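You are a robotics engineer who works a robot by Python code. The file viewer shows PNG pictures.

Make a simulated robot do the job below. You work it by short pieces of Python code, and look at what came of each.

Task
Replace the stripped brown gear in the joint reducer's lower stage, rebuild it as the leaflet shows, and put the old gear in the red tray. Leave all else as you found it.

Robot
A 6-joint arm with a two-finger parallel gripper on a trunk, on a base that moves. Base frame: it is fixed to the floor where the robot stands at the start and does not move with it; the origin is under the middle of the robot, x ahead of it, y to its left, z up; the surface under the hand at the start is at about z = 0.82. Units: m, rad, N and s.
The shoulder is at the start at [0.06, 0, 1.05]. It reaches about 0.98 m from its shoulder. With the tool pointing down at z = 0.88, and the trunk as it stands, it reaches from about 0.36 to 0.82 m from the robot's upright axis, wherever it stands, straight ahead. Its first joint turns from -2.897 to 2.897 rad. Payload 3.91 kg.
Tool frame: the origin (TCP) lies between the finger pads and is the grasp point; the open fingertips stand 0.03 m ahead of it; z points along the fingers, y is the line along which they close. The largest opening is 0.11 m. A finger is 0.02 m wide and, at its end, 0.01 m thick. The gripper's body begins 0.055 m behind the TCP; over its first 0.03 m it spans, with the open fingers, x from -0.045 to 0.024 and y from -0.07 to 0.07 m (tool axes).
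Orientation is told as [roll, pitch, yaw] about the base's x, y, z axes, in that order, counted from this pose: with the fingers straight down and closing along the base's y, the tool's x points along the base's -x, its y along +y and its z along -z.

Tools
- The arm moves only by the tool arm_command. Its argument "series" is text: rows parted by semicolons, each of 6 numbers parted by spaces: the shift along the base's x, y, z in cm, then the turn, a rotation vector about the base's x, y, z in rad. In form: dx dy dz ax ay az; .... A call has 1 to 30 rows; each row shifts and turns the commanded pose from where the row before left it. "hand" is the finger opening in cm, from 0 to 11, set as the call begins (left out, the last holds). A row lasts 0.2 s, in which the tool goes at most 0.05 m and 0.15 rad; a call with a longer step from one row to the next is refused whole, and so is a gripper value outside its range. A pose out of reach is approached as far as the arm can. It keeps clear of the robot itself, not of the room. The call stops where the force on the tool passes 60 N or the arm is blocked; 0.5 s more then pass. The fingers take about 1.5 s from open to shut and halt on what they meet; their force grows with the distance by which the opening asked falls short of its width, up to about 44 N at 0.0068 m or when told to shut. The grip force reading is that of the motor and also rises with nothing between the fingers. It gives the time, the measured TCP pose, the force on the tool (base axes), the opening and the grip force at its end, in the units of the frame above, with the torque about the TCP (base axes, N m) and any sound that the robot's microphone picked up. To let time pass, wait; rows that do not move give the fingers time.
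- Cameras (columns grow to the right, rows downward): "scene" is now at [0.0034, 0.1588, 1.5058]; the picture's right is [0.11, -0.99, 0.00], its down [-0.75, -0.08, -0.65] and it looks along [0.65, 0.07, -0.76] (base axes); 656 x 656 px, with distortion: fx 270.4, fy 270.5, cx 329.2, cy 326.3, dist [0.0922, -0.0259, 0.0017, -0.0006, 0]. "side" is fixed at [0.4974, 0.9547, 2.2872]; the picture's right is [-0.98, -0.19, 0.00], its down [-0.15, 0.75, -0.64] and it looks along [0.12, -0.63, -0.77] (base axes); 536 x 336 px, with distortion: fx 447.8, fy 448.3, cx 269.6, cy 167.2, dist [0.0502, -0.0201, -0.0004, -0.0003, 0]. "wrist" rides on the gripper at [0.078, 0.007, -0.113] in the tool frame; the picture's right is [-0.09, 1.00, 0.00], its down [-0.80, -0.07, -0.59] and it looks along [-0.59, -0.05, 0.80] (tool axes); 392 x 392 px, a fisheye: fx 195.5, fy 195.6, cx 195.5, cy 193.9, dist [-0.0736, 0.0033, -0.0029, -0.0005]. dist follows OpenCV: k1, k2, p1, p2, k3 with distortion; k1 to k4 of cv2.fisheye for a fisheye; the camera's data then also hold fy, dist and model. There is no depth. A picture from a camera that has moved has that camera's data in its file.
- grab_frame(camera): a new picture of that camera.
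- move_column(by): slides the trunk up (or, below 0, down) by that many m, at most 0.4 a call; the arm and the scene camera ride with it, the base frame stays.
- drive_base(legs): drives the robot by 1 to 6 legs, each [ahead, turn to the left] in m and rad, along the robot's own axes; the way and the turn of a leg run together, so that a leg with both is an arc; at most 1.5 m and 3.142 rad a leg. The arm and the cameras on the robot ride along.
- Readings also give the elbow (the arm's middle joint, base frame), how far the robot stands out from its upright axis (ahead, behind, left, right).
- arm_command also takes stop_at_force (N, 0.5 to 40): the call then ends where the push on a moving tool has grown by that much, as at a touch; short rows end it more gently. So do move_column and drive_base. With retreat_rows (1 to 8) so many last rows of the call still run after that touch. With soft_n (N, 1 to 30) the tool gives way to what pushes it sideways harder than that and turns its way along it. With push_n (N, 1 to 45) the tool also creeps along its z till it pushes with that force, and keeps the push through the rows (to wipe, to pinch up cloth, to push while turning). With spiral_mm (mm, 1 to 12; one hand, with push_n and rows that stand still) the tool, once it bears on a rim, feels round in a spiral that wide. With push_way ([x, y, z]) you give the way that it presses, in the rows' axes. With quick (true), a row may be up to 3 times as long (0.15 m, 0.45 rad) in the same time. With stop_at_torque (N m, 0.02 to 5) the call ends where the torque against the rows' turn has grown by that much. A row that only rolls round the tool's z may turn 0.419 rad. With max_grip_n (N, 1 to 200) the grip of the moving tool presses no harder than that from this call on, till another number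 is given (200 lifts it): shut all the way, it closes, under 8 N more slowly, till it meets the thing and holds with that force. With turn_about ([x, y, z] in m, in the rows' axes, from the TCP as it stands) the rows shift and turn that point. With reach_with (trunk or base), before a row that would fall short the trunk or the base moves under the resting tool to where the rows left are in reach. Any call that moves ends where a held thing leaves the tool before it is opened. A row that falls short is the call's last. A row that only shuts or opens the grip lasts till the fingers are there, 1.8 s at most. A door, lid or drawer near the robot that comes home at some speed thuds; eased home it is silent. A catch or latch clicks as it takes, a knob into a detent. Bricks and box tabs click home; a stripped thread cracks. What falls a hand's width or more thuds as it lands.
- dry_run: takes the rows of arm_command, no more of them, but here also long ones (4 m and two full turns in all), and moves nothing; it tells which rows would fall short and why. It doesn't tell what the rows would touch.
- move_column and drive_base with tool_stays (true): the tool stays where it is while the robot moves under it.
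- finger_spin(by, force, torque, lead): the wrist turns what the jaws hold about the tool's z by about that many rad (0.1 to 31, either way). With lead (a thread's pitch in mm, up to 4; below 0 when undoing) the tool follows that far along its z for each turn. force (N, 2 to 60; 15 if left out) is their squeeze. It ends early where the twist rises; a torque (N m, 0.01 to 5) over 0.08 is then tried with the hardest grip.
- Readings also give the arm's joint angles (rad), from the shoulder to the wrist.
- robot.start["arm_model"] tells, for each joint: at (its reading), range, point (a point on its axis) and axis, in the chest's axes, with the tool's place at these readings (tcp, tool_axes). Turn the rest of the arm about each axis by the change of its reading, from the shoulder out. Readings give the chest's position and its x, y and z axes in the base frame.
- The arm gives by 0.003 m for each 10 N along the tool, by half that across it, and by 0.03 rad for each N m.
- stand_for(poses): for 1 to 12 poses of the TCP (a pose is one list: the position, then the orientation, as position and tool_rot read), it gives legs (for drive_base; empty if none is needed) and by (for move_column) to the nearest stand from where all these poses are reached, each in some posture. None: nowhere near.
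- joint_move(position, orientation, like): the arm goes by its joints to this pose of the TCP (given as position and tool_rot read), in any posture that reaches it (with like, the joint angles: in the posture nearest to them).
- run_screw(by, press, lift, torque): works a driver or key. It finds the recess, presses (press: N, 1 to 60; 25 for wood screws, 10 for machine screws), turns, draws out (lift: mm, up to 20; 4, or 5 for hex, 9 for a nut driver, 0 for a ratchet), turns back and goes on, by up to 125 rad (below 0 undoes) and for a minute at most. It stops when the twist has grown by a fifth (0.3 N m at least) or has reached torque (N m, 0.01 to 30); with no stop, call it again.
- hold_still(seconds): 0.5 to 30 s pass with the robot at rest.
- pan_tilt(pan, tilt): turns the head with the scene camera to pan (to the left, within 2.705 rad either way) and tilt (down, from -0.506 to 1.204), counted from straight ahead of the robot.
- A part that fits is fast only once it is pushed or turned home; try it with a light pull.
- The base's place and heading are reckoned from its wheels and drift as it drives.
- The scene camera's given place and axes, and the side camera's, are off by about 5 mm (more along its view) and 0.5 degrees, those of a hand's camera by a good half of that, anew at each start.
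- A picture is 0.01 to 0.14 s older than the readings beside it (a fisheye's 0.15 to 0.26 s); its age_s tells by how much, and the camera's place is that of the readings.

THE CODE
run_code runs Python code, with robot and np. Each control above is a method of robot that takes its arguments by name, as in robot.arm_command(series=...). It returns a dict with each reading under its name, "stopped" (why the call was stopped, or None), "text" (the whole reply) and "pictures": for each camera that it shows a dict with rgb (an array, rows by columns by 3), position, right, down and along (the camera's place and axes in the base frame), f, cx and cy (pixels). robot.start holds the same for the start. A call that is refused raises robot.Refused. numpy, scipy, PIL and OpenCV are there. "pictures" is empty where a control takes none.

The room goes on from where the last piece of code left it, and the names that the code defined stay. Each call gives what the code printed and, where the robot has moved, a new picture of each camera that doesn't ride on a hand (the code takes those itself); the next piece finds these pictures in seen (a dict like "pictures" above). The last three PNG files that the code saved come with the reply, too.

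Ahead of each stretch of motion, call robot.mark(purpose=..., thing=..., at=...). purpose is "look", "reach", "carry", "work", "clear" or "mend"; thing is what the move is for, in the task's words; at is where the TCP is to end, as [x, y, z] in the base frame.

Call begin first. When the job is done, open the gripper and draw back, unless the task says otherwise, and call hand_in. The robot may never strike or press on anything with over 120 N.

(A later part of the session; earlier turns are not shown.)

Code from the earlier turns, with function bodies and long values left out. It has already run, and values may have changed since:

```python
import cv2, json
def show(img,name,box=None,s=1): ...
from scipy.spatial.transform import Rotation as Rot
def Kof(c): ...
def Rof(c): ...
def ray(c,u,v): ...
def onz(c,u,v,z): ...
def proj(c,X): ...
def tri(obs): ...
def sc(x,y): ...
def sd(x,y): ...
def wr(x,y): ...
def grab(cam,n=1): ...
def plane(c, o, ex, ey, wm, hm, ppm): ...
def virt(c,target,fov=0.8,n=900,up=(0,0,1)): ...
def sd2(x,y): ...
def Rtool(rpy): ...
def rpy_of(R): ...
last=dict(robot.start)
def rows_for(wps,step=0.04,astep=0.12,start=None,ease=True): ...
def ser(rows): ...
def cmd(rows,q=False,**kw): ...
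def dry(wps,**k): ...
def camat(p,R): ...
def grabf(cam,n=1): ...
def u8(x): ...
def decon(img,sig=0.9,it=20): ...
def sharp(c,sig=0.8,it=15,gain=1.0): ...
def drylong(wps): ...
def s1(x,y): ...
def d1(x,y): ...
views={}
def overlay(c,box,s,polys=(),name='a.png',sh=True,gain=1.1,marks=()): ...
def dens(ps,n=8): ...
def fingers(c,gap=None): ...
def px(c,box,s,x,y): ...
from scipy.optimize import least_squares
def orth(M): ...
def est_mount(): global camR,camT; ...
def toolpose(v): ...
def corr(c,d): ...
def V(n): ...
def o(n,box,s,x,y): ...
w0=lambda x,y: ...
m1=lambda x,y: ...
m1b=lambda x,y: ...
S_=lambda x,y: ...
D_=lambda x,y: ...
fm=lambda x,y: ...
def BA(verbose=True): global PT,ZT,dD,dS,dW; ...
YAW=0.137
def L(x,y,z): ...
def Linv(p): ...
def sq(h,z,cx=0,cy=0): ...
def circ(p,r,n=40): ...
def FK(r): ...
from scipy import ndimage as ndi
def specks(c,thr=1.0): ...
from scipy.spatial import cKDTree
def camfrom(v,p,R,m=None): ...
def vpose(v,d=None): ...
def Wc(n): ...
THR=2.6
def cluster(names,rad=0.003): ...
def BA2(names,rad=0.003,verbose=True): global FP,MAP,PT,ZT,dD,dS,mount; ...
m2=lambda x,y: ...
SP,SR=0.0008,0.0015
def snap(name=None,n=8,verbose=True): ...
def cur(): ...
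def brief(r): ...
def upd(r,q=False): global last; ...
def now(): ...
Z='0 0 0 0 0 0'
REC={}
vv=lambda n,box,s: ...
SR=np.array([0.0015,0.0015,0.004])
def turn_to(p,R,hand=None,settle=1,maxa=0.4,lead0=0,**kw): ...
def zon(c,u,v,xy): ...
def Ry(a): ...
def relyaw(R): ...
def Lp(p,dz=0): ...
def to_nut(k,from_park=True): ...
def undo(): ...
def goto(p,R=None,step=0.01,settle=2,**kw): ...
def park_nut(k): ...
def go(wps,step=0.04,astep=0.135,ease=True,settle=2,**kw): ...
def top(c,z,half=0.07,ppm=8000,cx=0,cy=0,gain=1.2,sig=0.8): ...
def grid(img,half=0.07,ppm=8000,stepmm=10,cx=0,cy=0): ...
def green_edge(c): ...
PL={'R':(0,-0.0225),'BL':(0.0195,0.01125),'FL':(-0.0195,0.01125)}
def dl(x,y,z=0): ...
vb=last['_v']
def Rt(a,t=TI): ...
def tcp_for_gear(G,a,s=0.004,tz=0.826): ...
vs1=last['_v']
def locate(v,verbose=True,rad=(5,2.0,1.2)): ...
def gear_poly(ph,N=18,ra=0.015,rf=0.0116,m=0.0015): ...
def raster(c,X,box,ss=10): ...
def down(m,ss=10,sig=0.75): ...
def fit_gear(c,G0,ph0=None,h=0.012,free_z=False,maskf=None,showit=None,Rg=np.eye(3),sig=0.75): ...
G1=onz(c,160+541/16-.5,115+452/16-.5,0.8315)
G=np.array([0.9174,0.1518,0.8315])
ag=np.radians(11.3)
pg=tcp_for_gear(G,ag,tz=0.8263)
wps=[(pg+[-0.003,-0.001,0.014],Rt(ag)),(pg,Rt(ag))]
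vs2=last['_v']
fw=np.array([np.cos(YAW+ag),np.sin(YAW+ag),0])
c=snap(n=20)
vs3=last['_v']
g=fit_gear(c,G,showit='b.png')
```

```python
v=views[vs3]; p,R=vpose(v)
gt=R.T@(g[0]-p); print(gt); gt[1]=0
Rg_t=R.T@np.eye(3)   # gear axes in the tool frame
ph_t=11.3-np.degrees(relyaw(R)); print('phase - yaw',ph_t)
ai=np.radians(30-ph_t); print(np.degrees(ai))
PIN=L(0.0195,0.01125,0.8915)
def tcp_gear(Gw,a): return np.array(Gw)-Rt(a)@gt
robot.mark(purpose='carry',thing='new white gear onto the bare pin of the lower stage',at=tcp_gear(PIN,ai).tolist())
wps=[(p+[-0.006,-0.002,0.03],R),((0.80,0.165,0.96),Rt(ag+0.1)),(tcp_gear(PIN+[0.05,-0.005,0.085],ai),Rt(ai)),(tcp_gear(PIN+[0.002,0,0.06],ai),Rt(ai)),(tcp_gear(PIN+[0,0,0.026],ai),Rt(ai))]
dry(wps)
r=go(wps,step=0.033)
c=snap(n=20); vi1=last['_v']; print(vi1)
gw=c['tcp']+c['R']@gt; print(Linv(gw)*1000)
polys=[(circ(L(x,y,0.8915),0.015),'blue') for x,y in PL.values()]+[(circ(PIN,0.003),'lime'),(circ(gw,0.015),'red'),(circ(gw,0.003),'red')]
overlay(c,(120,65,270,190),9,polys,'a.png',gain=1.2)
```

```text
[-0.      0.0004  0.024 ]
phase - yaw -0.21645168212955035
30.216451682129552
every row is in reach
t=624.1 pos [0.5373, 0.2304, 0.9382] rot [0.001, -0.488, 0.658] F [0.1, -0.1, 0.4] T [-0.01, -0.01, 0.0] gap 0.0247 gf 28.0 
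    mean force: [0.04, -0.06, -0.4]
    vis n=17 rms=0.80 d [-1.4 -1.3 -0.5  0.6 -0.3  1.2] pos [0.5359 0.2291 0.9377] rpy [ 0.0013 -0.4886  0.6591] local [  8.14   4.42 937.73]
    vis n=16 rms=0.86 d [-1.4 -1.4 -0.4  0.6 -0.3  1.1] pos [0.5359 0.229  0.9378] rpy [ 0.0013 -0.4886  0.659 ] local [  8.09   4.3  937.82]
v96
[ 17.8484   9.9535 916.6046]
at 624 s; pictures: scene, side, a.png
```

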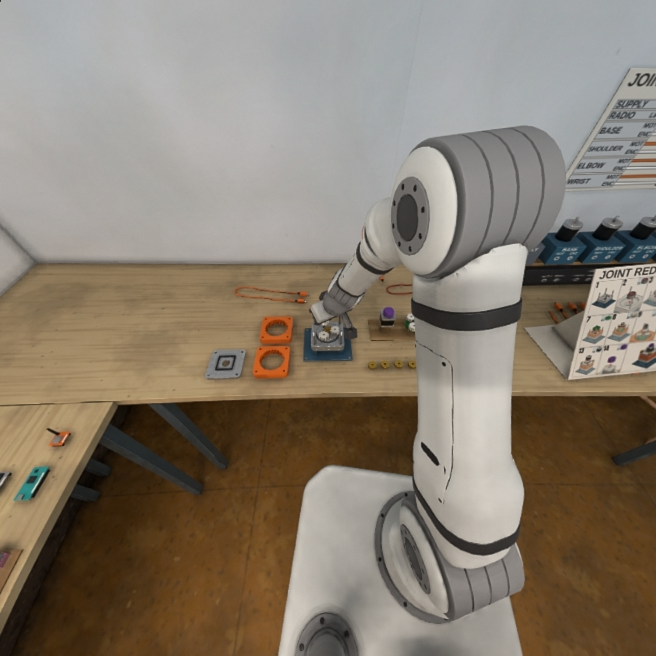

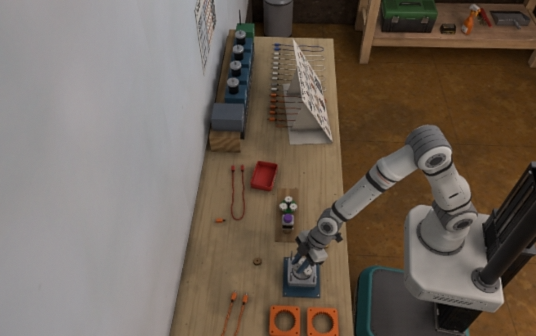

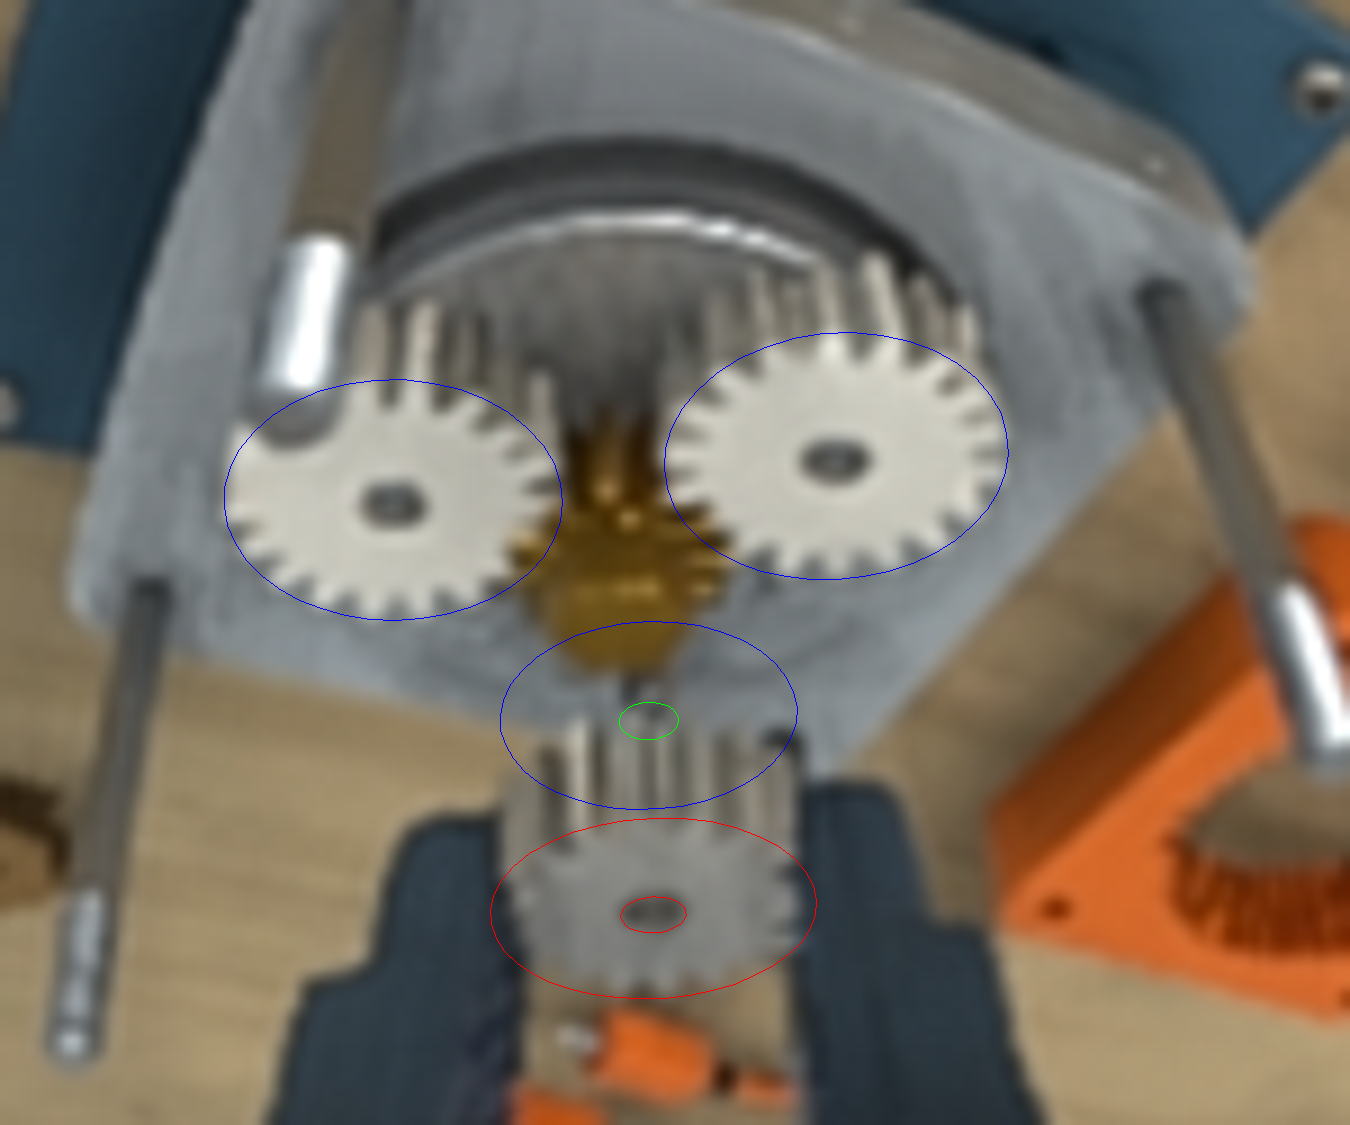

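```python
def nudge(dp,R=None,gain=0.7,step=0.008,settle=2,**kw):
    # dp: wanted shift (base); sideways error is corrected with a gain
    p,R0_=cur(); dp=np.array(dp,float); d=np.r_[dp[:2]*gain,dp[2]]
    rv=Rot.from_matrix((R if R is not None else R0_)@R0_.T).as_rotvec()*gain
    n=max(1,int(np.ceil(np.linalg.norm(d)/step)))
    return cmd(np.vstack([np.r_[d*100,rv]/n]*n+[np.zeros(6)]*settle),**kw)
r=nudge(PIN+[0,0,0.0155]-gw,Rt(ai),gain=0.75,step=0.005)
c=snap(n=20); gw=c['tcp']+c['R']@gt; print(Linv(gw)*1000,np.degrees(relyaw(c['R'])))
for k in ('R','FL'):
    gg=fit_gear(c,L(*PL[k],0.8915),ph0=np.radians(10)+YAW); print(k,Linv(gg[0])*1000,gg[1:],PL[k])
polys=[(circ(L(x,y,0.8915),0.015),'blue') for x,y in PL.values()]+[(circ(PIN,0.003),'lime'),(circ(gw,0.015),'red'),(circ(gw,0.003),'red')]
overlay(c,(120,65,270,190),9,polys,'a.png',gain=1.2)
```

```text
t=625.0 pos [0.538, 0.2307, 0.9282] rot [0.001, -0.491, 0.667] F [-0.1, -0.2, -1.3] T [-0.01, 0.0, 0.02] gap 0.0247 gf 28.0 
    mean force: [0.08, 0.18, -0.25]
    vis n=12 rms=0.90 d [-0.  -0.3  0.3 -1.6 -0.3  2.3] pos [0.538  0.2304 0.9285] rpy [-0.0006 -0.4902  0.67  ] local [ 10.33   5.45 928.47]
    vis n=14 rms=0.94 d [-0.  -0.5  0.5 -0.3 -0.1  3. ] pos [0.538  0.2302 0.9287] rpy [ 0.0007 -0.4909  0.6701] local [ 10.3    5.28 928.66]
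[ 20.0447  11.0547 907.4669] 30.54498684607307
R [ -0.6215 -22.7244 891.5   ] (np.float64(9.723115480287367), np.float64(19.284541053357444)) (0, -0.0225)
FL [-19.8789  10.9542 891.5   ] (np.float64(10.354676854192343), np.float64(7.950744752168217)) (-0.0195, 0.01125)
at 625 s; pictures: scene, side, a.png
```

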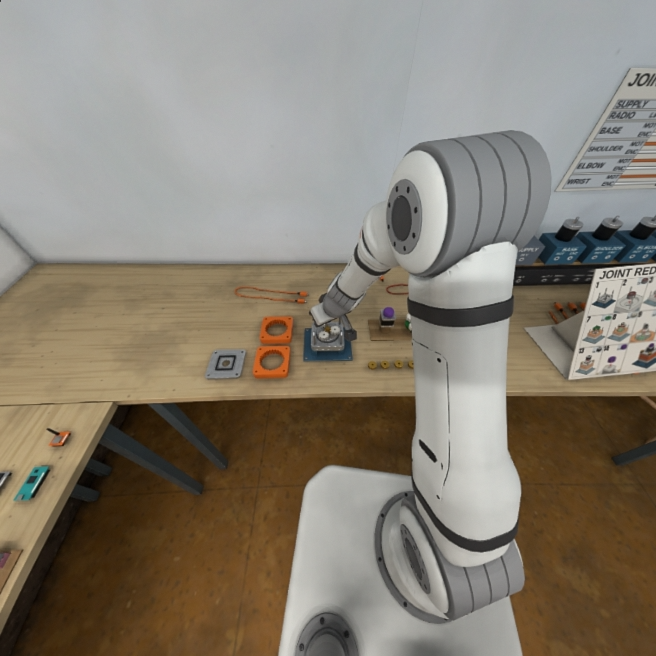

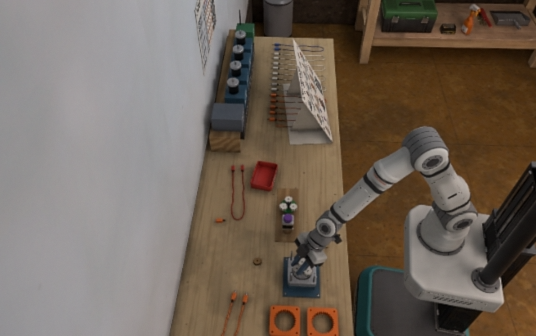

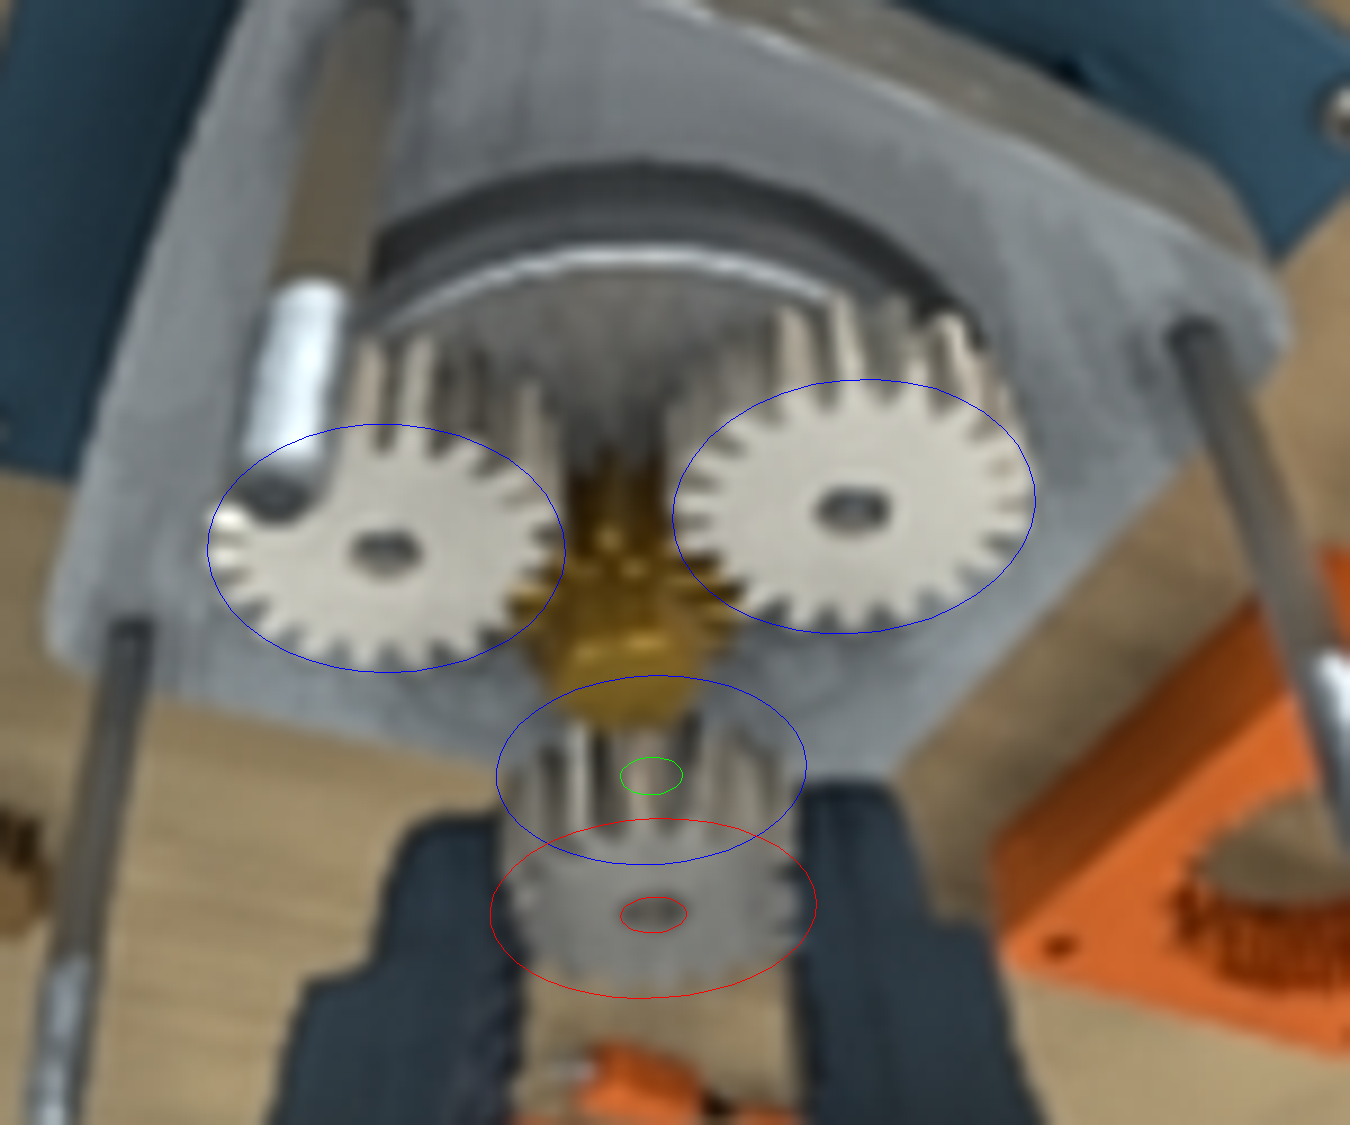

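```python
robot.mark(purpose='work',thing='new white gear: slide it onto its pin',at=tcp_gear(PIN,ai).tolist())
rows=np.vstack([np.r_[dl(-0.0006,-0.0001,-0.0015),0,0,0]]+[[0,0,-0.15,0,0,0]]*12)
r=cmd(rows,stop_at_force=4)
c=snap(n=20); gw=c['tcp']+c['R']@gt; print(Linv(gw)*1000,np.degrees(relyaw(c['R'])))
polys=[(circ(L(x,y,0.8915),0.015),'blue') for x,y in PL.values()]+[(circ(PIN,0.003),'lime')]
overlay(c,(120,65,270,190),9,polys,'a.png',gain=1.2)
```

```text
t=628.1 pos [0.5386, 0.2314, 0.9128] rot [0.001, -0.491, 0.667] F [0.4, -0.1, 1.9] T [-0.01, -0.03, -0.01] gap 0.0247 gf 27.6 STOP:stopped in row 13: the force on the tool changed by as much as was asked; the commanded pose now lies on the row's line, as far along as the tool got
    stopped in row 13: the force on the tool changed by as much as was asked; the commanded pose now lies on the row's line, as far along as the tool got
    vis n=10 rms=0.93 d [-1.7 -1.5 -0.7 -0.9 -0.6  0.1] pos [0.5369 0.2299 0.9121] rpy [-0.0002 -0.4909  0.6677] local [  9.23   5.08 912.08]
    vis n=11 rms=0.99 d [-1.5 -1.5 -0.7 -1.2 -0.2 -0.1] pos [0.5371 0.2299 0.9121] rpy [-0.0002 -0.4905  0.6675] local [  9.37   5.03 912.09]
[ 19.1342  10.757  890.8992] 30.394226652290683
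at 628 s; pictures: scene, side, a.png
```

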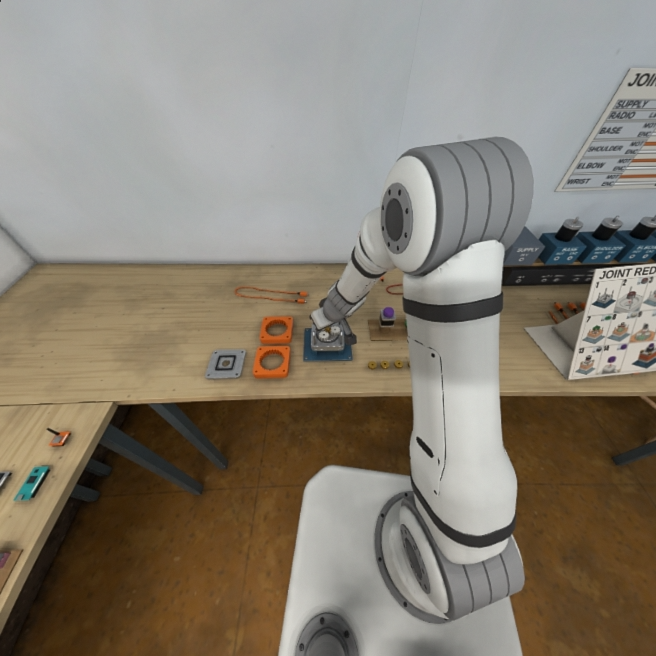

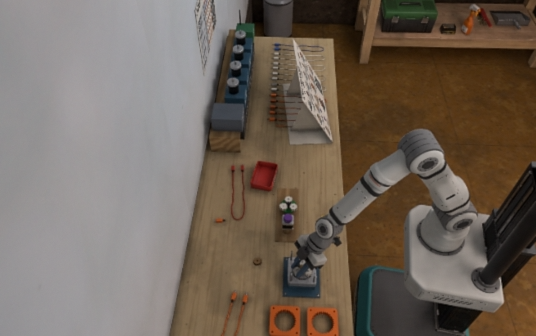

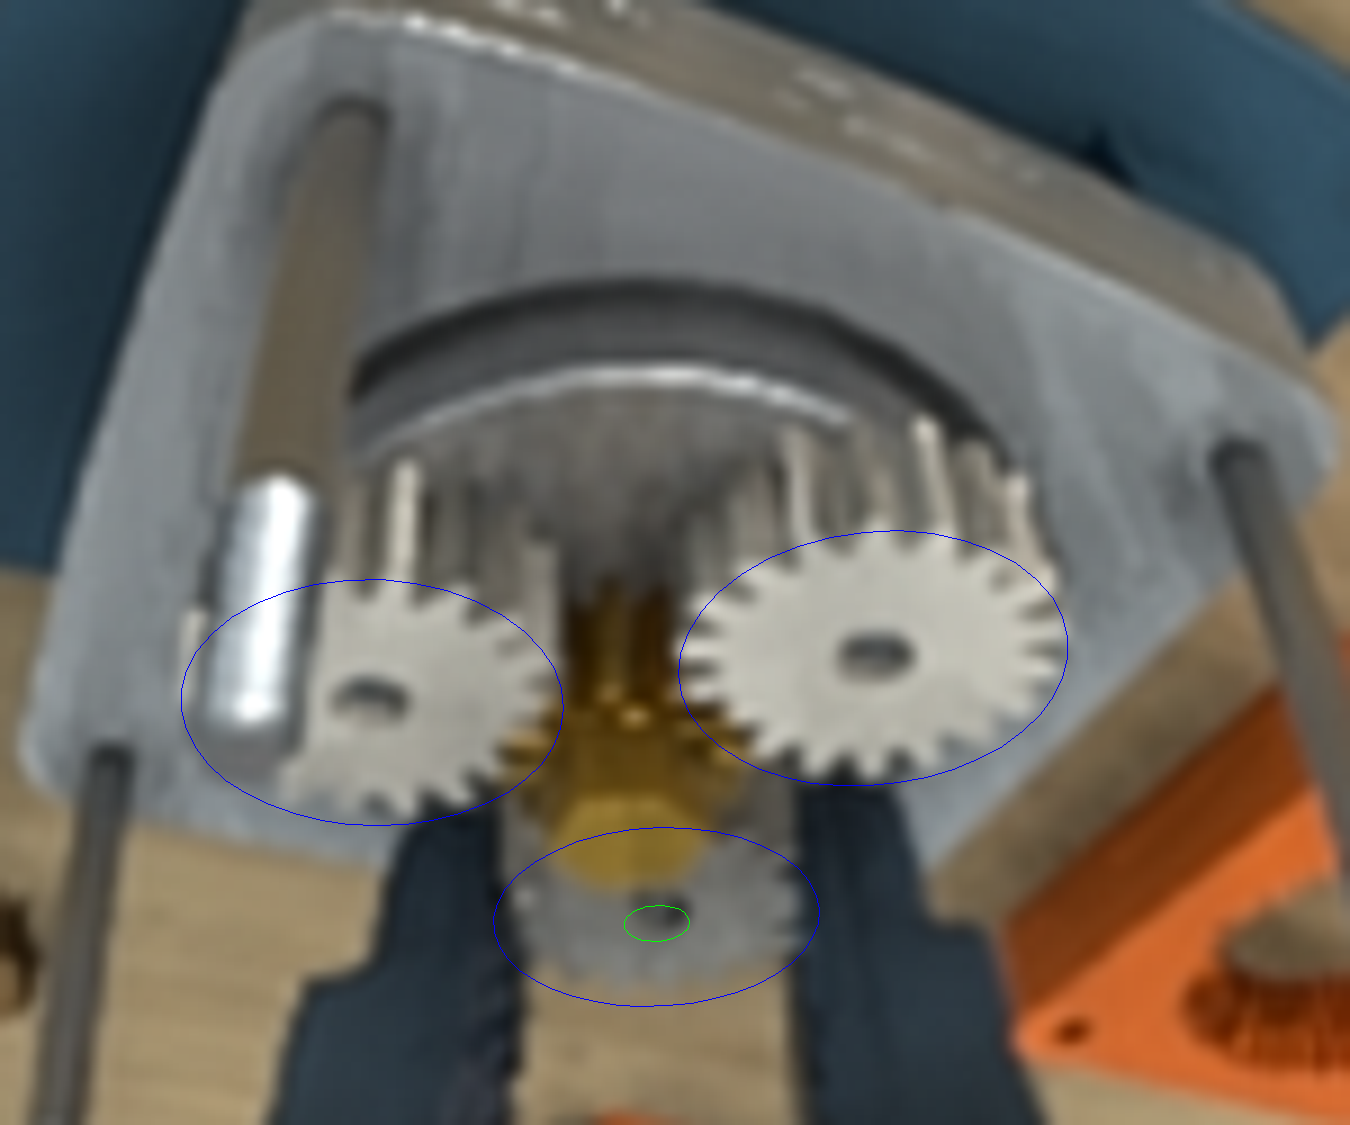

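```python
r=cmd('0 0 -0.08 0 0 0;0 0 -0.08 0 0 0;'+Z)
robot.mark(purpose='clear',thing='new white gear',at=(cur()[0]+[0,0,0.07]).tolist())
r=cmd('0 0 0.08 0 0 0;0 0 0.08 0 0 0',hand=3.8,max_grip_n=200)
p,R=cur()
r=go([(p+[0,0,0.03],R),(L(0.02,0.03,0.972),Rt(0.3,0.2))],step=0.025)
c=snap(n=20); vchk=last['_v']
for k in PL:
    gg=fit_gear(c,L(*PL[k],0.8915),ph0=np.radians(10)+YAW); print(k,Linv(gg[0])*1000,gg[1:],PL[k])
show(grid(top(c,0.8915,0.045,12000),0.045,12000),'b.png')
```

```text
t=628.8 pos [0.5386, 0.2314, 0.9128] rot [-0.001, -0.491, 0.667] F [0.4, -0.1, 4.7] T [0.0, 0.01, 0.03] gap 0.0247 gf 28.0 
    vis n=10 rms=1.00 d [-1.8 -1.5 -0.8 -0.5 -0.4  2.2] pos [0.5368 0.2299 0.912 ] rpy [-0.0017 -0.491   0.6695] local [  9.15   5.06 911.96]
t=629.9 pos [0.5389, 0.2314, 0.9129] rot [0.001, -0.492, 0.667] F [-0.2, 0.0, 0.2] T [-0.02, -0.03, 0.0] gap 0.0377 gf 0.0 
    vis n=8 rms=0.95 d [-1.7 -1.5 -1.3 -1.8  0.   2.8] pos [0.5372 0.2299 0.9116] rpy [-0.0006 -0.4909  0.6706] local [  9.47   5.05 911.6 ]
t=631.5 pos [0.5433, 0.2576, 0.9727] rot [-0.008, -0.203, 0.437] F [0.3, -0.3, 0.1] T [-0.02, -0.04, 0.0] gap 0.0377 gf 0.1 
    mean force: [-0.39, -0.22, 0.06]
    vis n=24 rms=1.24 d [ 1.5 -1.8  0.5  0.5  0.9 -0.4] pos [0.5448 0.2558 0.9732] rpy [-0.0071 -0.2024  0.4364] local [ 20.61  29.71 973.24]
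    vis n=24 rms=1.18 d [ 1.5 -1.6  0.7  0.   0.7 -0.2] pos [0.5448 0.256  0.9734] rpy [-0.0077 -0.2024  0.4367] local [ 20.6   29.84 973.36]
R [ -0.7323 -22.5362 891.5   ] (np.float64(10.400801635178269), np.float64(9.156323499234746)) (0, -0.0225)
BL [ 18.281   11.0959 891.5   ] (np.float64(10.68344302268588), np.float64(10.147960083840047)) (0.0195, 0.01125)
FL [-20.1738  11.0417 891.5   ] (np.float64(10.5059084606362), np.float64(10.005507209552935)) (-0.0195, 0.01125)
at 632 s; pictures: scene, side, b.png
```

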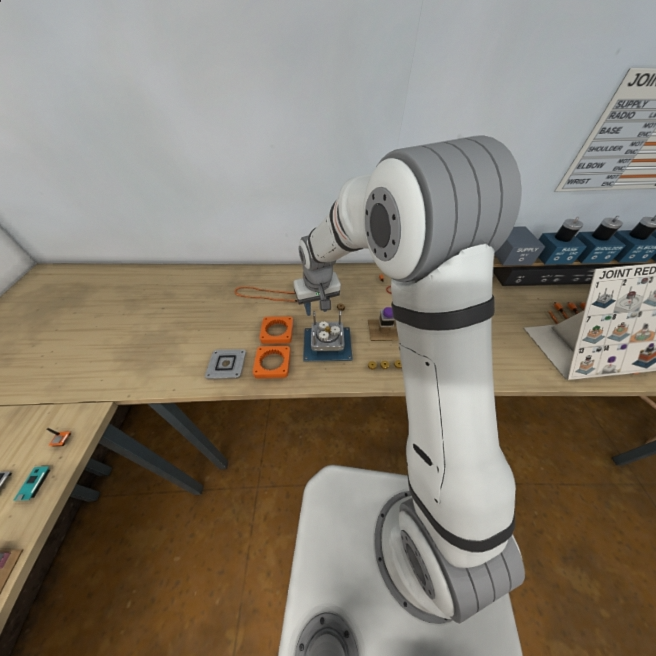

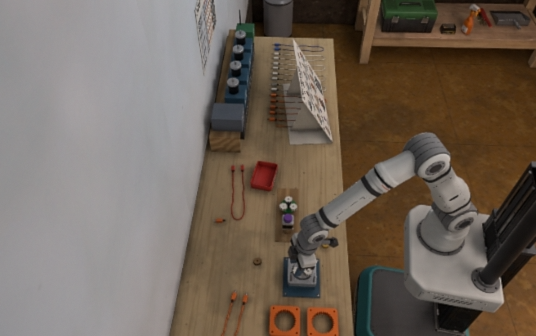

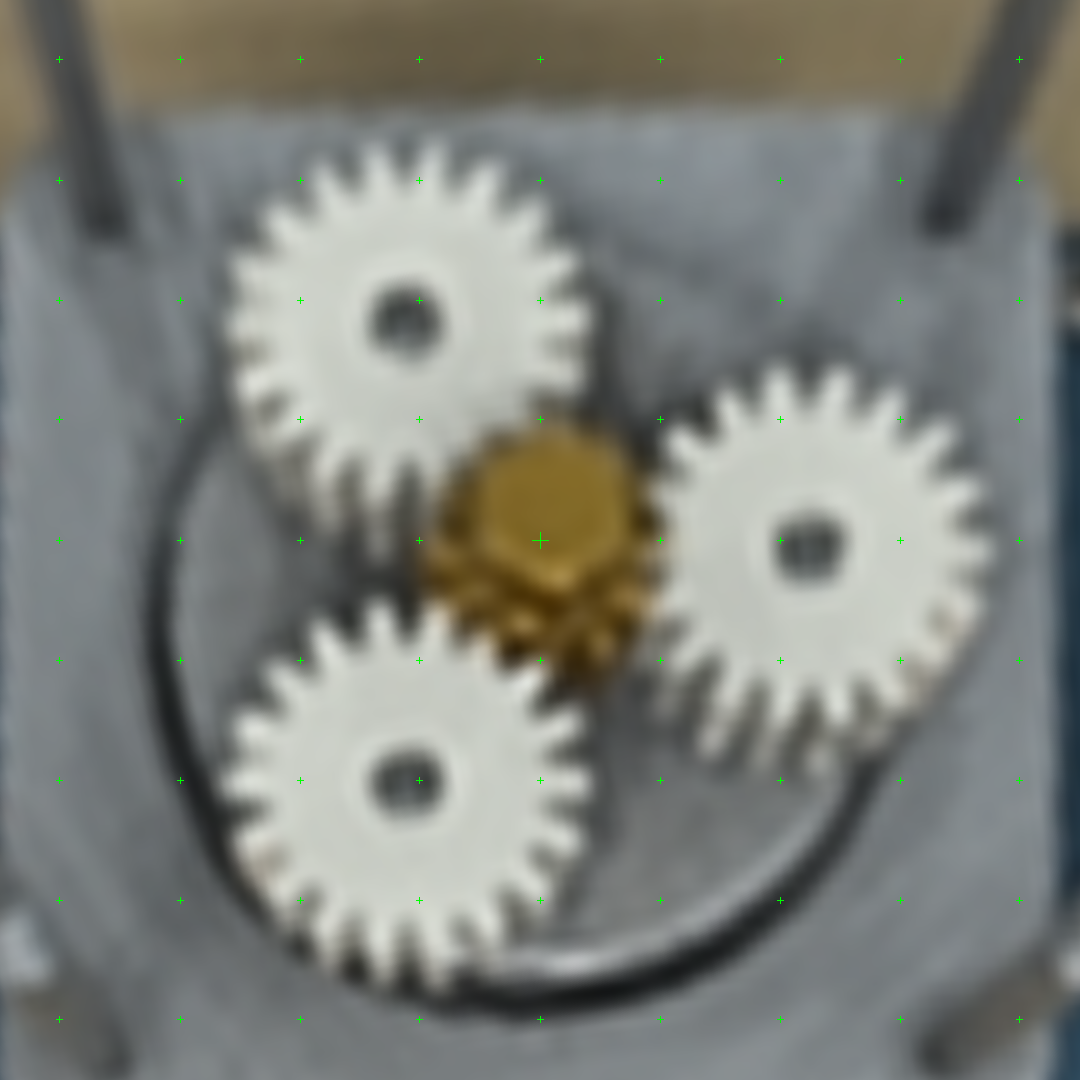

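```python
def rec(k): return vpose(views[REC[k]])
for k in ('ring1_seat','ring1_lift','ring1_rest','ring2_seat','ring2_lift','ring2_rest','cover_seat','cover_lift','cover_rest','car_seat','car_lift','car_rest'):
    p,R=rec(k); print(k,np.round(Linv(p)*1000,2),np.round((rpy_of(R)-[0,0,YAW])*1000,1))
pr,Rr=rec('ring1_rest')
robot.mark(purpose='reach',thing='lower orange ring gear',at=pr.tolist())
r=go([(L(0.045,0.12,0.975),Ry(0.05)),(pr+[0,0,0.07],Ry(0)),(pr+[0,0,0.035],Ry(0))],step=0.03,hand=11)
c=now()
def blob(c,X,rad=0.0032,ch=0,ppm=10000):
    # centre of a dark round hole near X on the level plane through X
    X=np.array(X,float)
    for it in range(3):
        hw=rad*2.4; im=plane(c,X+[-hw,-hw,0],(1,0,0),(0,1,0),2*hw,2*hw,ppm)[...,ch].astype(np.float32)
        g=cv2.GaussianBlur(im,(0,0),3); gx=cv2.Sobel(g,cv2.CV_32F,1,0); gy=cv2.Sobel(g,cv2.CV_32F,0,1)
        t=np.linspace(0,2*np.pi,48,endpoint=False); n=hw*ppm
        def sc(x):
            u=n+x[0]+x[2]*np.cos(t); v=n+x[1]+x[2]*np.sin(t)
            e=ndi.map_coordinates(gx,[v,u],order=1,mode='nearest')*np.cos(t)+ndi.map_coordinates(gy,[v,u],order=1,mode='nearest')*np.sin(t)
            return -np.sum(np.sign(e)*np.sqrt(np.abs(e)))
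        from scipy.optimize import minimize
        best=min(([a,b,rad*ppm] for a in np.arange(-24,25,4) for b in np.arange(-24,25,4)),key=sc)
        s=minimize(sc,best,method='Nelder-Mead',options=dict(initial_simplex=np.array(best)+np.vstack([np.zeros(3),np.eye(3)*2])))
        X=X+[s.x[0]/ppm,s.x[1]/ppm,0]
        if np.hypot(*s.x[:2])<3: break
    return X,s.x[2]/ppm
HS=0.0389
def plate_pose(c,cen,z,which=((-1,-1),(-1,1)),yaw=YAW,ch=0):
    ex=np.array([np.cos(yaw),np.sin(yaw),0]); ey=np.array([-np.sin(yaw),np.cos(yaw),0]); A=[];B=[]
    for a,b in which:
        X,rad=blob(c,np.r_[cen[:2],z]+HS*(a*ex+b*ey),ch=ch); A.append([a*HS,b*HS]); B.append(X[:2])
    A=np.array(A);B=np.array(B); a0=A-A.mean(0); b0=B-B.mean(0)
    th=np.arctan2(np.sum(a0[:,0]*b0[:,1]-a0[:,1]*b0[:,0]),np.sum(a0*b0)); s=np.sqrt((b0**2).sum()/(a0**2).sum())
    Rz=np.array([[np.cos(th),-np.sin(th)],[np.sin(th),np.cos(th)]])
    return np.r_[B.mean(0)-Rz@A.mean(0),z],th,s,rad
ALL4=((-1,-1),(-1,1),(1,1),(1,-1))
for k,dz in (('ring1_lift',-0.0165),('ring1_rest',-0.0165),('ring2_lift',-0.0170),('ring2_rest',-0.0170),('cover_lift',-0.025),('cover_rest',-0.025)):
    cc=Wc(REC[k]); X,th,s,rad=plate_pose(cc,cc['tcp'],cc['tcp'][2]+dz); print(k,np.round(cc['R'].T@(X-cc['tcp'])*1000,2),round((th-rpy_of(cc['R'])[2])*1000,1),s,rad)
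X,th,s,rad=plate_pose(c,pr,0.8415,ALL4); print(Linv(X)*1000,th-YAW,s,rad)
overlay(c,(70,40,330,215),5,[],'a.png',gain=1.2)
```

```text
ring1_seat [  0.71   0.6  909.06] [ 1.1  4.  -0.3]
ring1_lift [  0.6    0.66 978.35] [ 1.8  3.7 -1. ]
ring1_rest [ 54.86 165.18 857.21] [-2.7  1.2 -0.2]
ring2_seat [  1.35  -0.24 931.37] [-3.8 -0.6 -0.2]
ring2_lift [  0.52  -1.54 977.39] [-3.9  0.1 -0.1]
ring2_rest [-67.98 165.11 858.87] [-0.1  2.2 -1.9]
cover_seat [  0.34  -0.06 946.47] [ 2.3  1.  -1.1]
cover_lift [ -0.26  -0.04 972.19] [ 3.1  2.5 -1.2]
cover_rest [-68.93 299.87 852.27] [ 4.1 -0.2 -0.6]
car_seat [ -0.06  -9.26 923.96] [  -1.7   -3.2 1572.7]
car_lift [ -0.43  -9.72 937.26] [  -1.5   -0.9 1572.4]
car_rest [  54.71 -293.74  875.49] [  -4.5   -3.5 1572.1]
t=633.6 pos [0.5606, 0.3955, 0.8912] rot [0.004, 0.002, 0.135] F [0.3, 0.1, 0.2] T [-0.02, -0.02, -0.01] gap 0.1101 gf 0.0 
    mean force: [0.21, -0.44, -0.35]
    vis n=6 rms=1.60 d [-0.6  2.  -1.4  0.4  0.7  0.4] pos [0.56   0.3975 0.8898] rpy [0.0045 0.0026 0.1354] local [ 54.95 167.99 889.77]
ring1_lift [ 0.82  0.33 16.5 ] 3.8 0.9996578999674718 0.002943006906416292
ring1_rest [ 0.9   0.33 16.5 ] 5.4 0.9993332317756055 0.0028931498166517387
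ring2_lift [ 1.8   0.28 17.  ] 1.2 0.9946631067283659 0.002904954914877876
ring2_rest [ 1.74  0.24 17.  ] 0.0 0.9947288315308627 0.0029401766385803887
cover_lift [ 1.02  0.19 25.  ] 3.6 1.006533025354595 0.0032495477733020524
cover_rest [ 0.88  0.33 25.  ] 4.4 1.0008556190770446 0.002860967507798158
[ 53.1949 166.0704 841.5   ] 0.0032271037757298504 0.9902149153766728 0.0027149474795070527
at 634 s; pictures: scene, side, a.png
```

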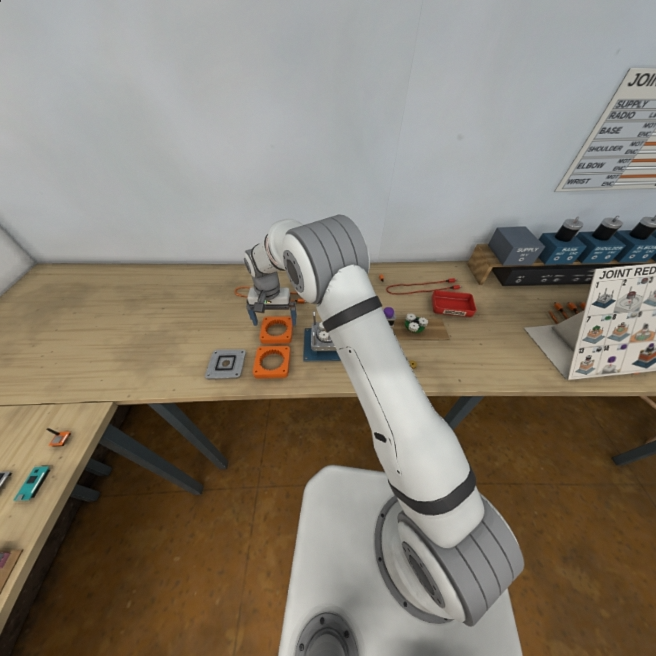

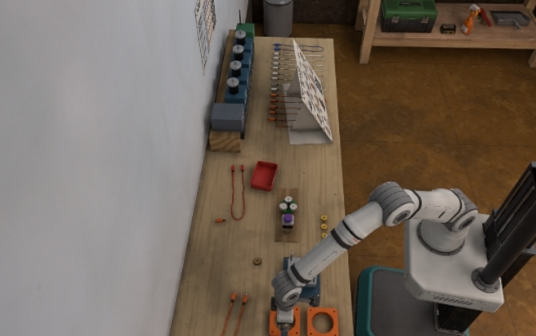

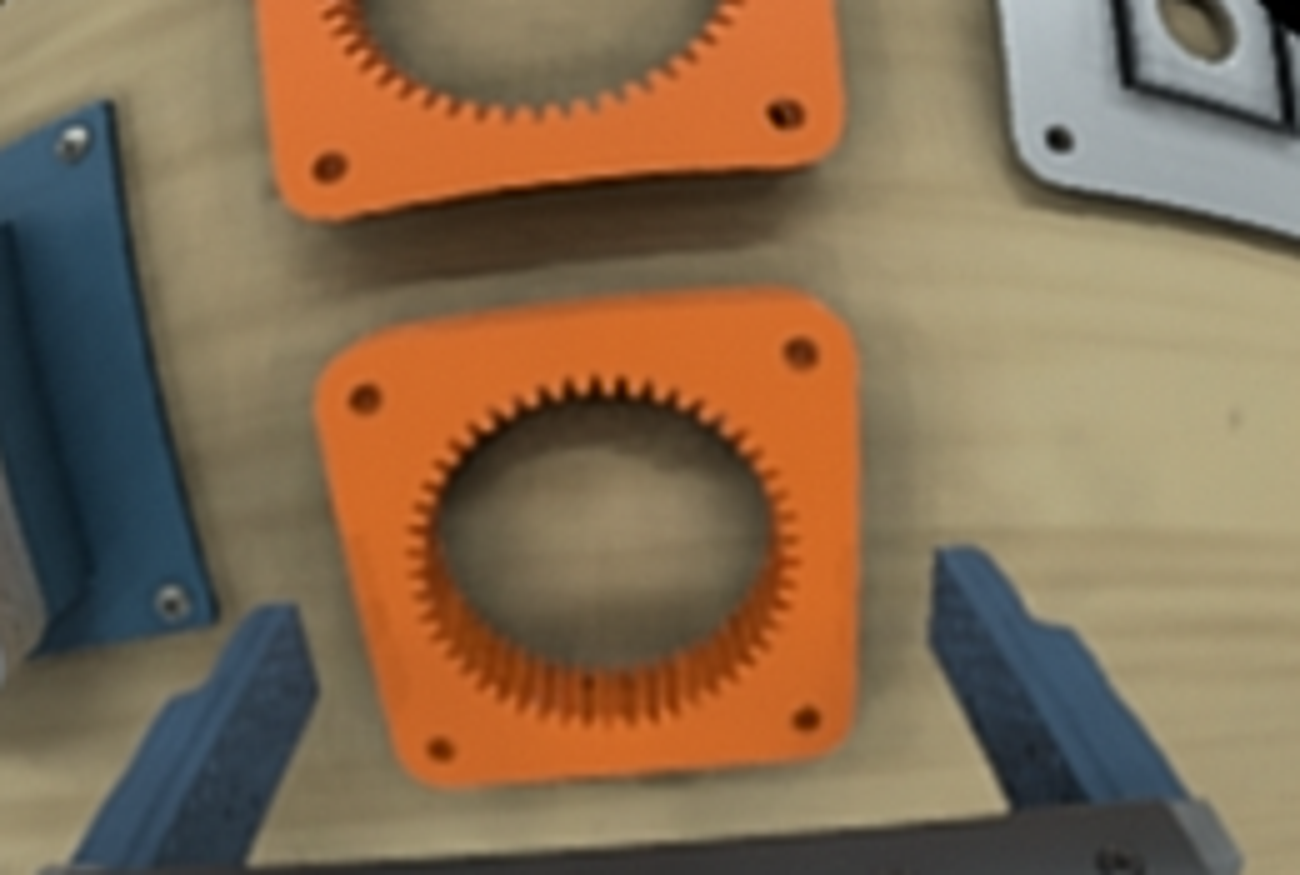

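```python
p,R=cur()
r=nudge(np.r_[dl(-0.0008,-0.0019)[:2]/100,0.858-0.8905],Ry(0),gain=0.7,step=0.012)
r=cmd(Z+';'+Z,hand=0)
c=snap(n=16)
def inhand(cc,dz,ch=0):
    X,th,s,rad=plate_pose(cc,cc['tcp'],cc['tcp'][2]+dz,yaw=rpy_of(cc['R'])[2],ch=ch); return cc['R'].T@(X-cc['tcp']),th-rpy_of(cc['R'])[2],s
for dz in (-0.0155,-0.0165,-0.0175): print(dz,inhand(c,dz))
print(inhand(Wc(REC['ring1_lift']),-0.0165))
overlay(c,(70,40,330,215),5,[],'a.png',gain=1.2)
```

```text
t=634.7 pos [0.5598, 0.3949, 0.8586] rot [0.004, 0.004, 0.135] F [-0.4, 0.7, -0.1] T [0.0, -0.01, 0.0] gap 0.1101 gf 0.0 
    mean force: [-0.33, -0.35, -0.02]
    vis n=5 rms=1.21 d [ 0.9  1.6 -0.8  2.1  0.3  1.7] pos [0.5607 0.3965 0.8578] rpy [0.0061 0.004  0.1367] local [ 55.51 166.93 857.82]
t=635.9 pos [0.5605, 0.3957, 0.86] rot [0.006, -0.005, 0.135] F [1.2, -1.0, 0.2] T [0.02, -0.03, -0.01] gap 0.0974 gf 44.1 
    mean force: [-0.19, -0.02, 0.66]
    vis n=5 rms=1.19 d [ 0.8  1.  -2.   2.  -0.1  3.4] pos [0.5613 0.3967 0.858 ] rpy [ 0.008  -0.0054  0.1383] local [ 56.19 166.96 858.03]
    vis n=5 rms=1.20 d [ 0.6  0.8 -1.7  1.3 -0.1  2.4] pos [0.5611 0.3965 0.8583] rpy [ 0.0073 -0.0053  0.1374] local [ 55.93 166.85 858.31]
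-0.0155 (array([0.0022, 0.0004, 0.0155]), np.float64(0.0012445157400423346), np.float64(0.9720377706747385))
-0.0165 (array([0.0019, 0.0003, 0.0165]), np.float64(0.0012804942743245562), np.float64(0.9792961270486162))
-0.0175 (array([0.0016, 0.0003, 0.0175]), np.float64(0.0009591315149902746), np.float64(0.9865762496603468))
(array([0.0008, 0.0003, 0.0165]), np.float64(0.003940147365941921), np.float64(0.9995168412439033))
at 636 s; pictures: scene, side, a.png
```

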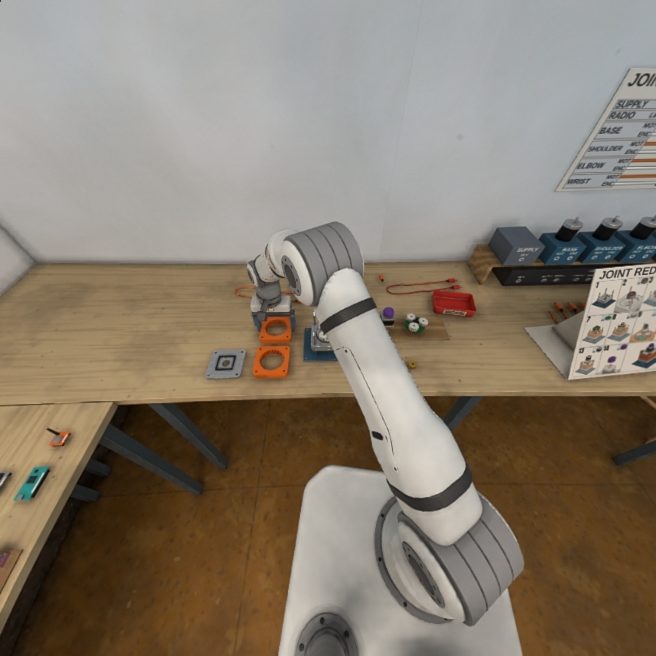

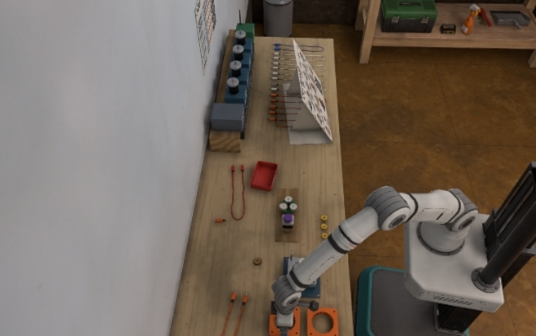

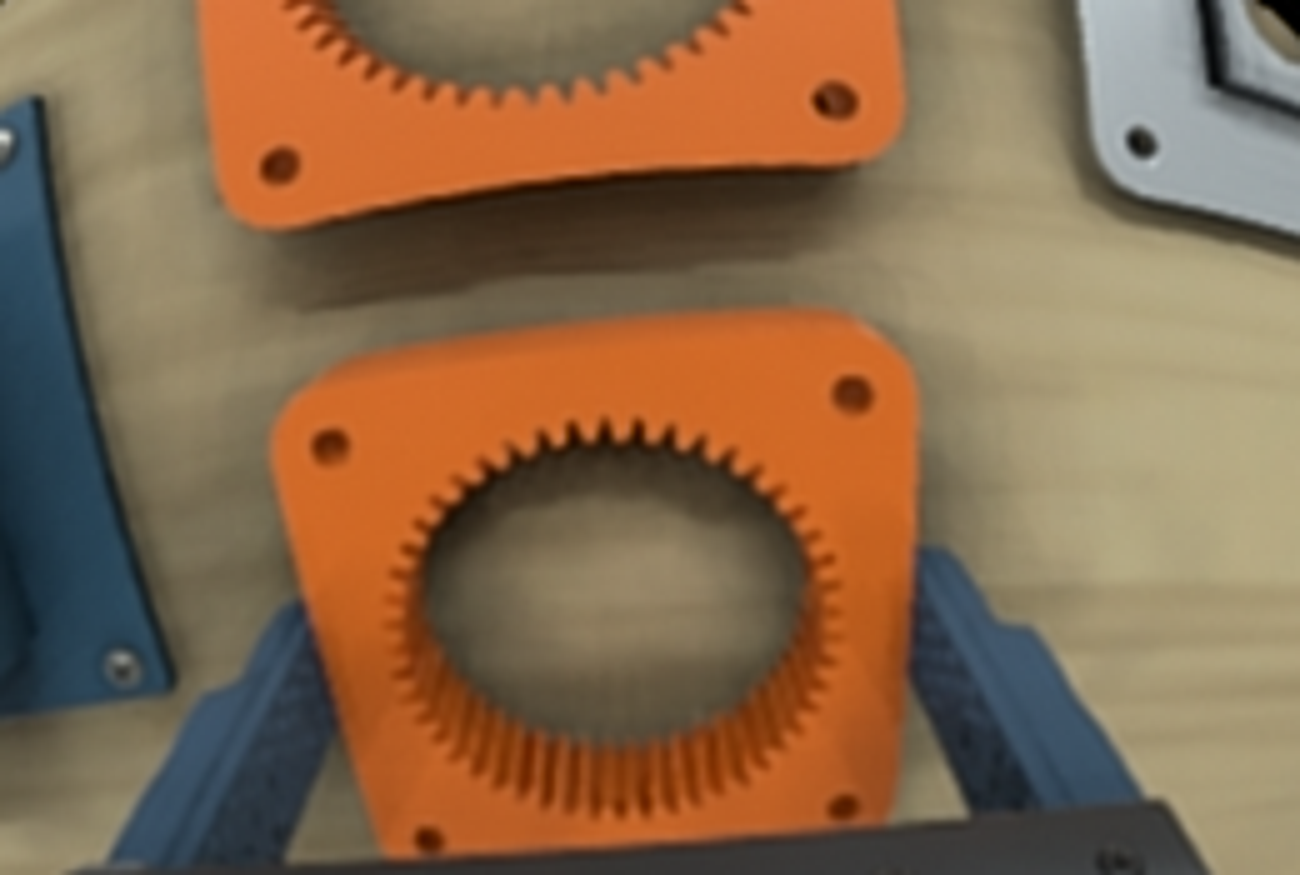

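```python
def toolcam(v): return camfrom(v,np.zeros(3),np.eye(3))
def feat(rgb,kind):
    rgb=rgb.astype(np.float32)
    g=np.log(rgb[...,0]+8) if kind=='red' else np.log(rgb.mean(2)+8)
    return cv2.GaussianBlur(g,(0,0),0.6)-cv2.GaussianBlur(g,(0,0),3)
def align(vref,vnew,pts,kind='red',dof=(0,1,2,5),cen=None,x0=None):
    # pts: points of the thing in the tool frame of vref; returns its shift and turn in the tool frame
    c0=toolcam(vref); f0=feat(vref['rgb'],kind); f1=feat(vnew['rgb'],kind)
    q=proj(c0,pts); ok=q[:,1]<202-(q[:,0]-195)*0.055; pts=pts[ok]; q=q[ok]
    cen=pts.mean(0) if cen is None else np.array(cen)
    def run(x,sg):
        a=cv2.GaussianBlur(f0,(0,0),sg) if sg else f0; b=cv2.GaussianBlur(f1,(0,0),sg) if sg else f1
        t=ndi.map_coordinates(a,[q[:,1],q[:,0]],order=1)
        def f(y):
            d=np.zeros(6); d[list(dof)]=y[:-1]
            X=(pts-cen)@Rot.from_rotvec(d[3:]).as_matrix().T+cen+d[:3]; u=proj(c0,X)
            return ndi.map_coordinates(b,[u[:,1],u[:,0]],order=1)*y[-1]-t
        return least_squares(f,x,x_scale=np.r_[np.where(np.array(dof)<3,1e-3,1e-2),0.1],diff_step=None,loss='soft_l1',f_scale=0.05)
    x=np.r_[np.zeros(len(dof)) if x0 is None else x0,1.0]
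    for sg in (1.5,0.7,0): s=run(x,sg); x=s.x
    d=np.zeros(6); d[list(dof)]=x[:-1]; return d,x[-1],np.sqrt(np.mean(s.fun**2))
gx,gy=np.meshgrid(np.arange(-0.047,0.0471,0.0008),np.arange(-0.047,0.0471,0.0008)); rr_=np.hypot(gx,gy)
m=(rr_>0.0345)&(rr_<0.0615)
def ringpts(x0,dz): return np.c_[gx[m]+x0,gy[m],np.full(m.sum(),dz)]
vnew=views[last['_v']]
for ref in ('ring1_rest','ring1_lift'):
    for dof in ((0,1,2,5),(0,1,2,3,4,5)):
        print(ref,align(views[REC[ref]],vnew,ringpts(0.0008,0.0165),dof=dof,cen=(0.0008,0,0.0165)))
print(align(views[REC['ring1_rest']],views[REC['ring1_lift']],ringpts(0.0008,0.0165),cen=(0.0008,0,0.0165)))
```

```text
ring1_rest (array([ 0.0002, -0.    ,  0.0025,  0.    ,  0.    , -0.0004]), np.float64(1.0120775010617478), np.float64(0.011029134839820511))
ring1_rest (array([ 0.0003, -0.    ,  0.0027,  0.0019,  0.0096,  0.0003]), np.float64(1.013482498676598), np.float64(0.0107301976797761))
ring1_lift (array([ 0.0004, -0.0001,  0.0024,  0.    ,  0.    ,  0.0005]), np.float64(0.6071795505426065), np.float64(0.030297554649904915))
ring1_lift (array([ 0.0004, -0.0001,  0.0024,  0.0048,  0.0053,  0.0017]), np.float64(0.6056122209150865), np.float64(0.030274766163352885))
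(array([ 0.0001,  0.    , -0.0002,  0.    ,  0.    ,  0.0002]), np.float64(1.1261682909686102), np.float64(0.04046696905863191))
at 636 s; pictures: none, as the robot has not moved
```

```python
Rr=Rtool([0.005,-0.004,YAW-0.0005])
p,R=cur()
robot.mark(purpose='carry',thing='lower ring gear onto the studs',at=L(0.0007,0,0.9115).tolist())
r=go([(p+[0,0,0.05],R),(L(0.045,0.135,0.985),Rr),(L(0.004,0.015,0.992),Rr),(L(0.0007,0.0001,0.980),Rr)],step=0.033)
c=snap(n=16)
overlay(c,(70,40,330,215),5,[],'a.png',gain=1.2)
```

```text
t=638.4 pos [0.5277, 0.2217, 0.9813] rot [0.006, -0.003, 0.135] F [0.0, 0.4, -2.2] T [0.03, 0.02, 0.01] gap 0.0974 gf 43.6 
    mean force: [0.26, -0.17, -1.02]
    vis n=35 rms=0.80 d [-0.5  1.1 -0.  -0.1  0.2  0.1] pos [0.5272 0.2228 0.9813] rpy [ 0.006  -0.0028  0.1351] local [ -1.41  -0.62 981.27]
    vis n=36 rms=0.75 d [-0.5  1.1  0.  -0.1  0.4  0.6] pos [0.5272 0.2228 0.9813] rpy [ 0.0059 -0.0026  0.1356] local [ -1.41  -0.65 981.33]
at 638 s; pictures: scene, side, a.png
```

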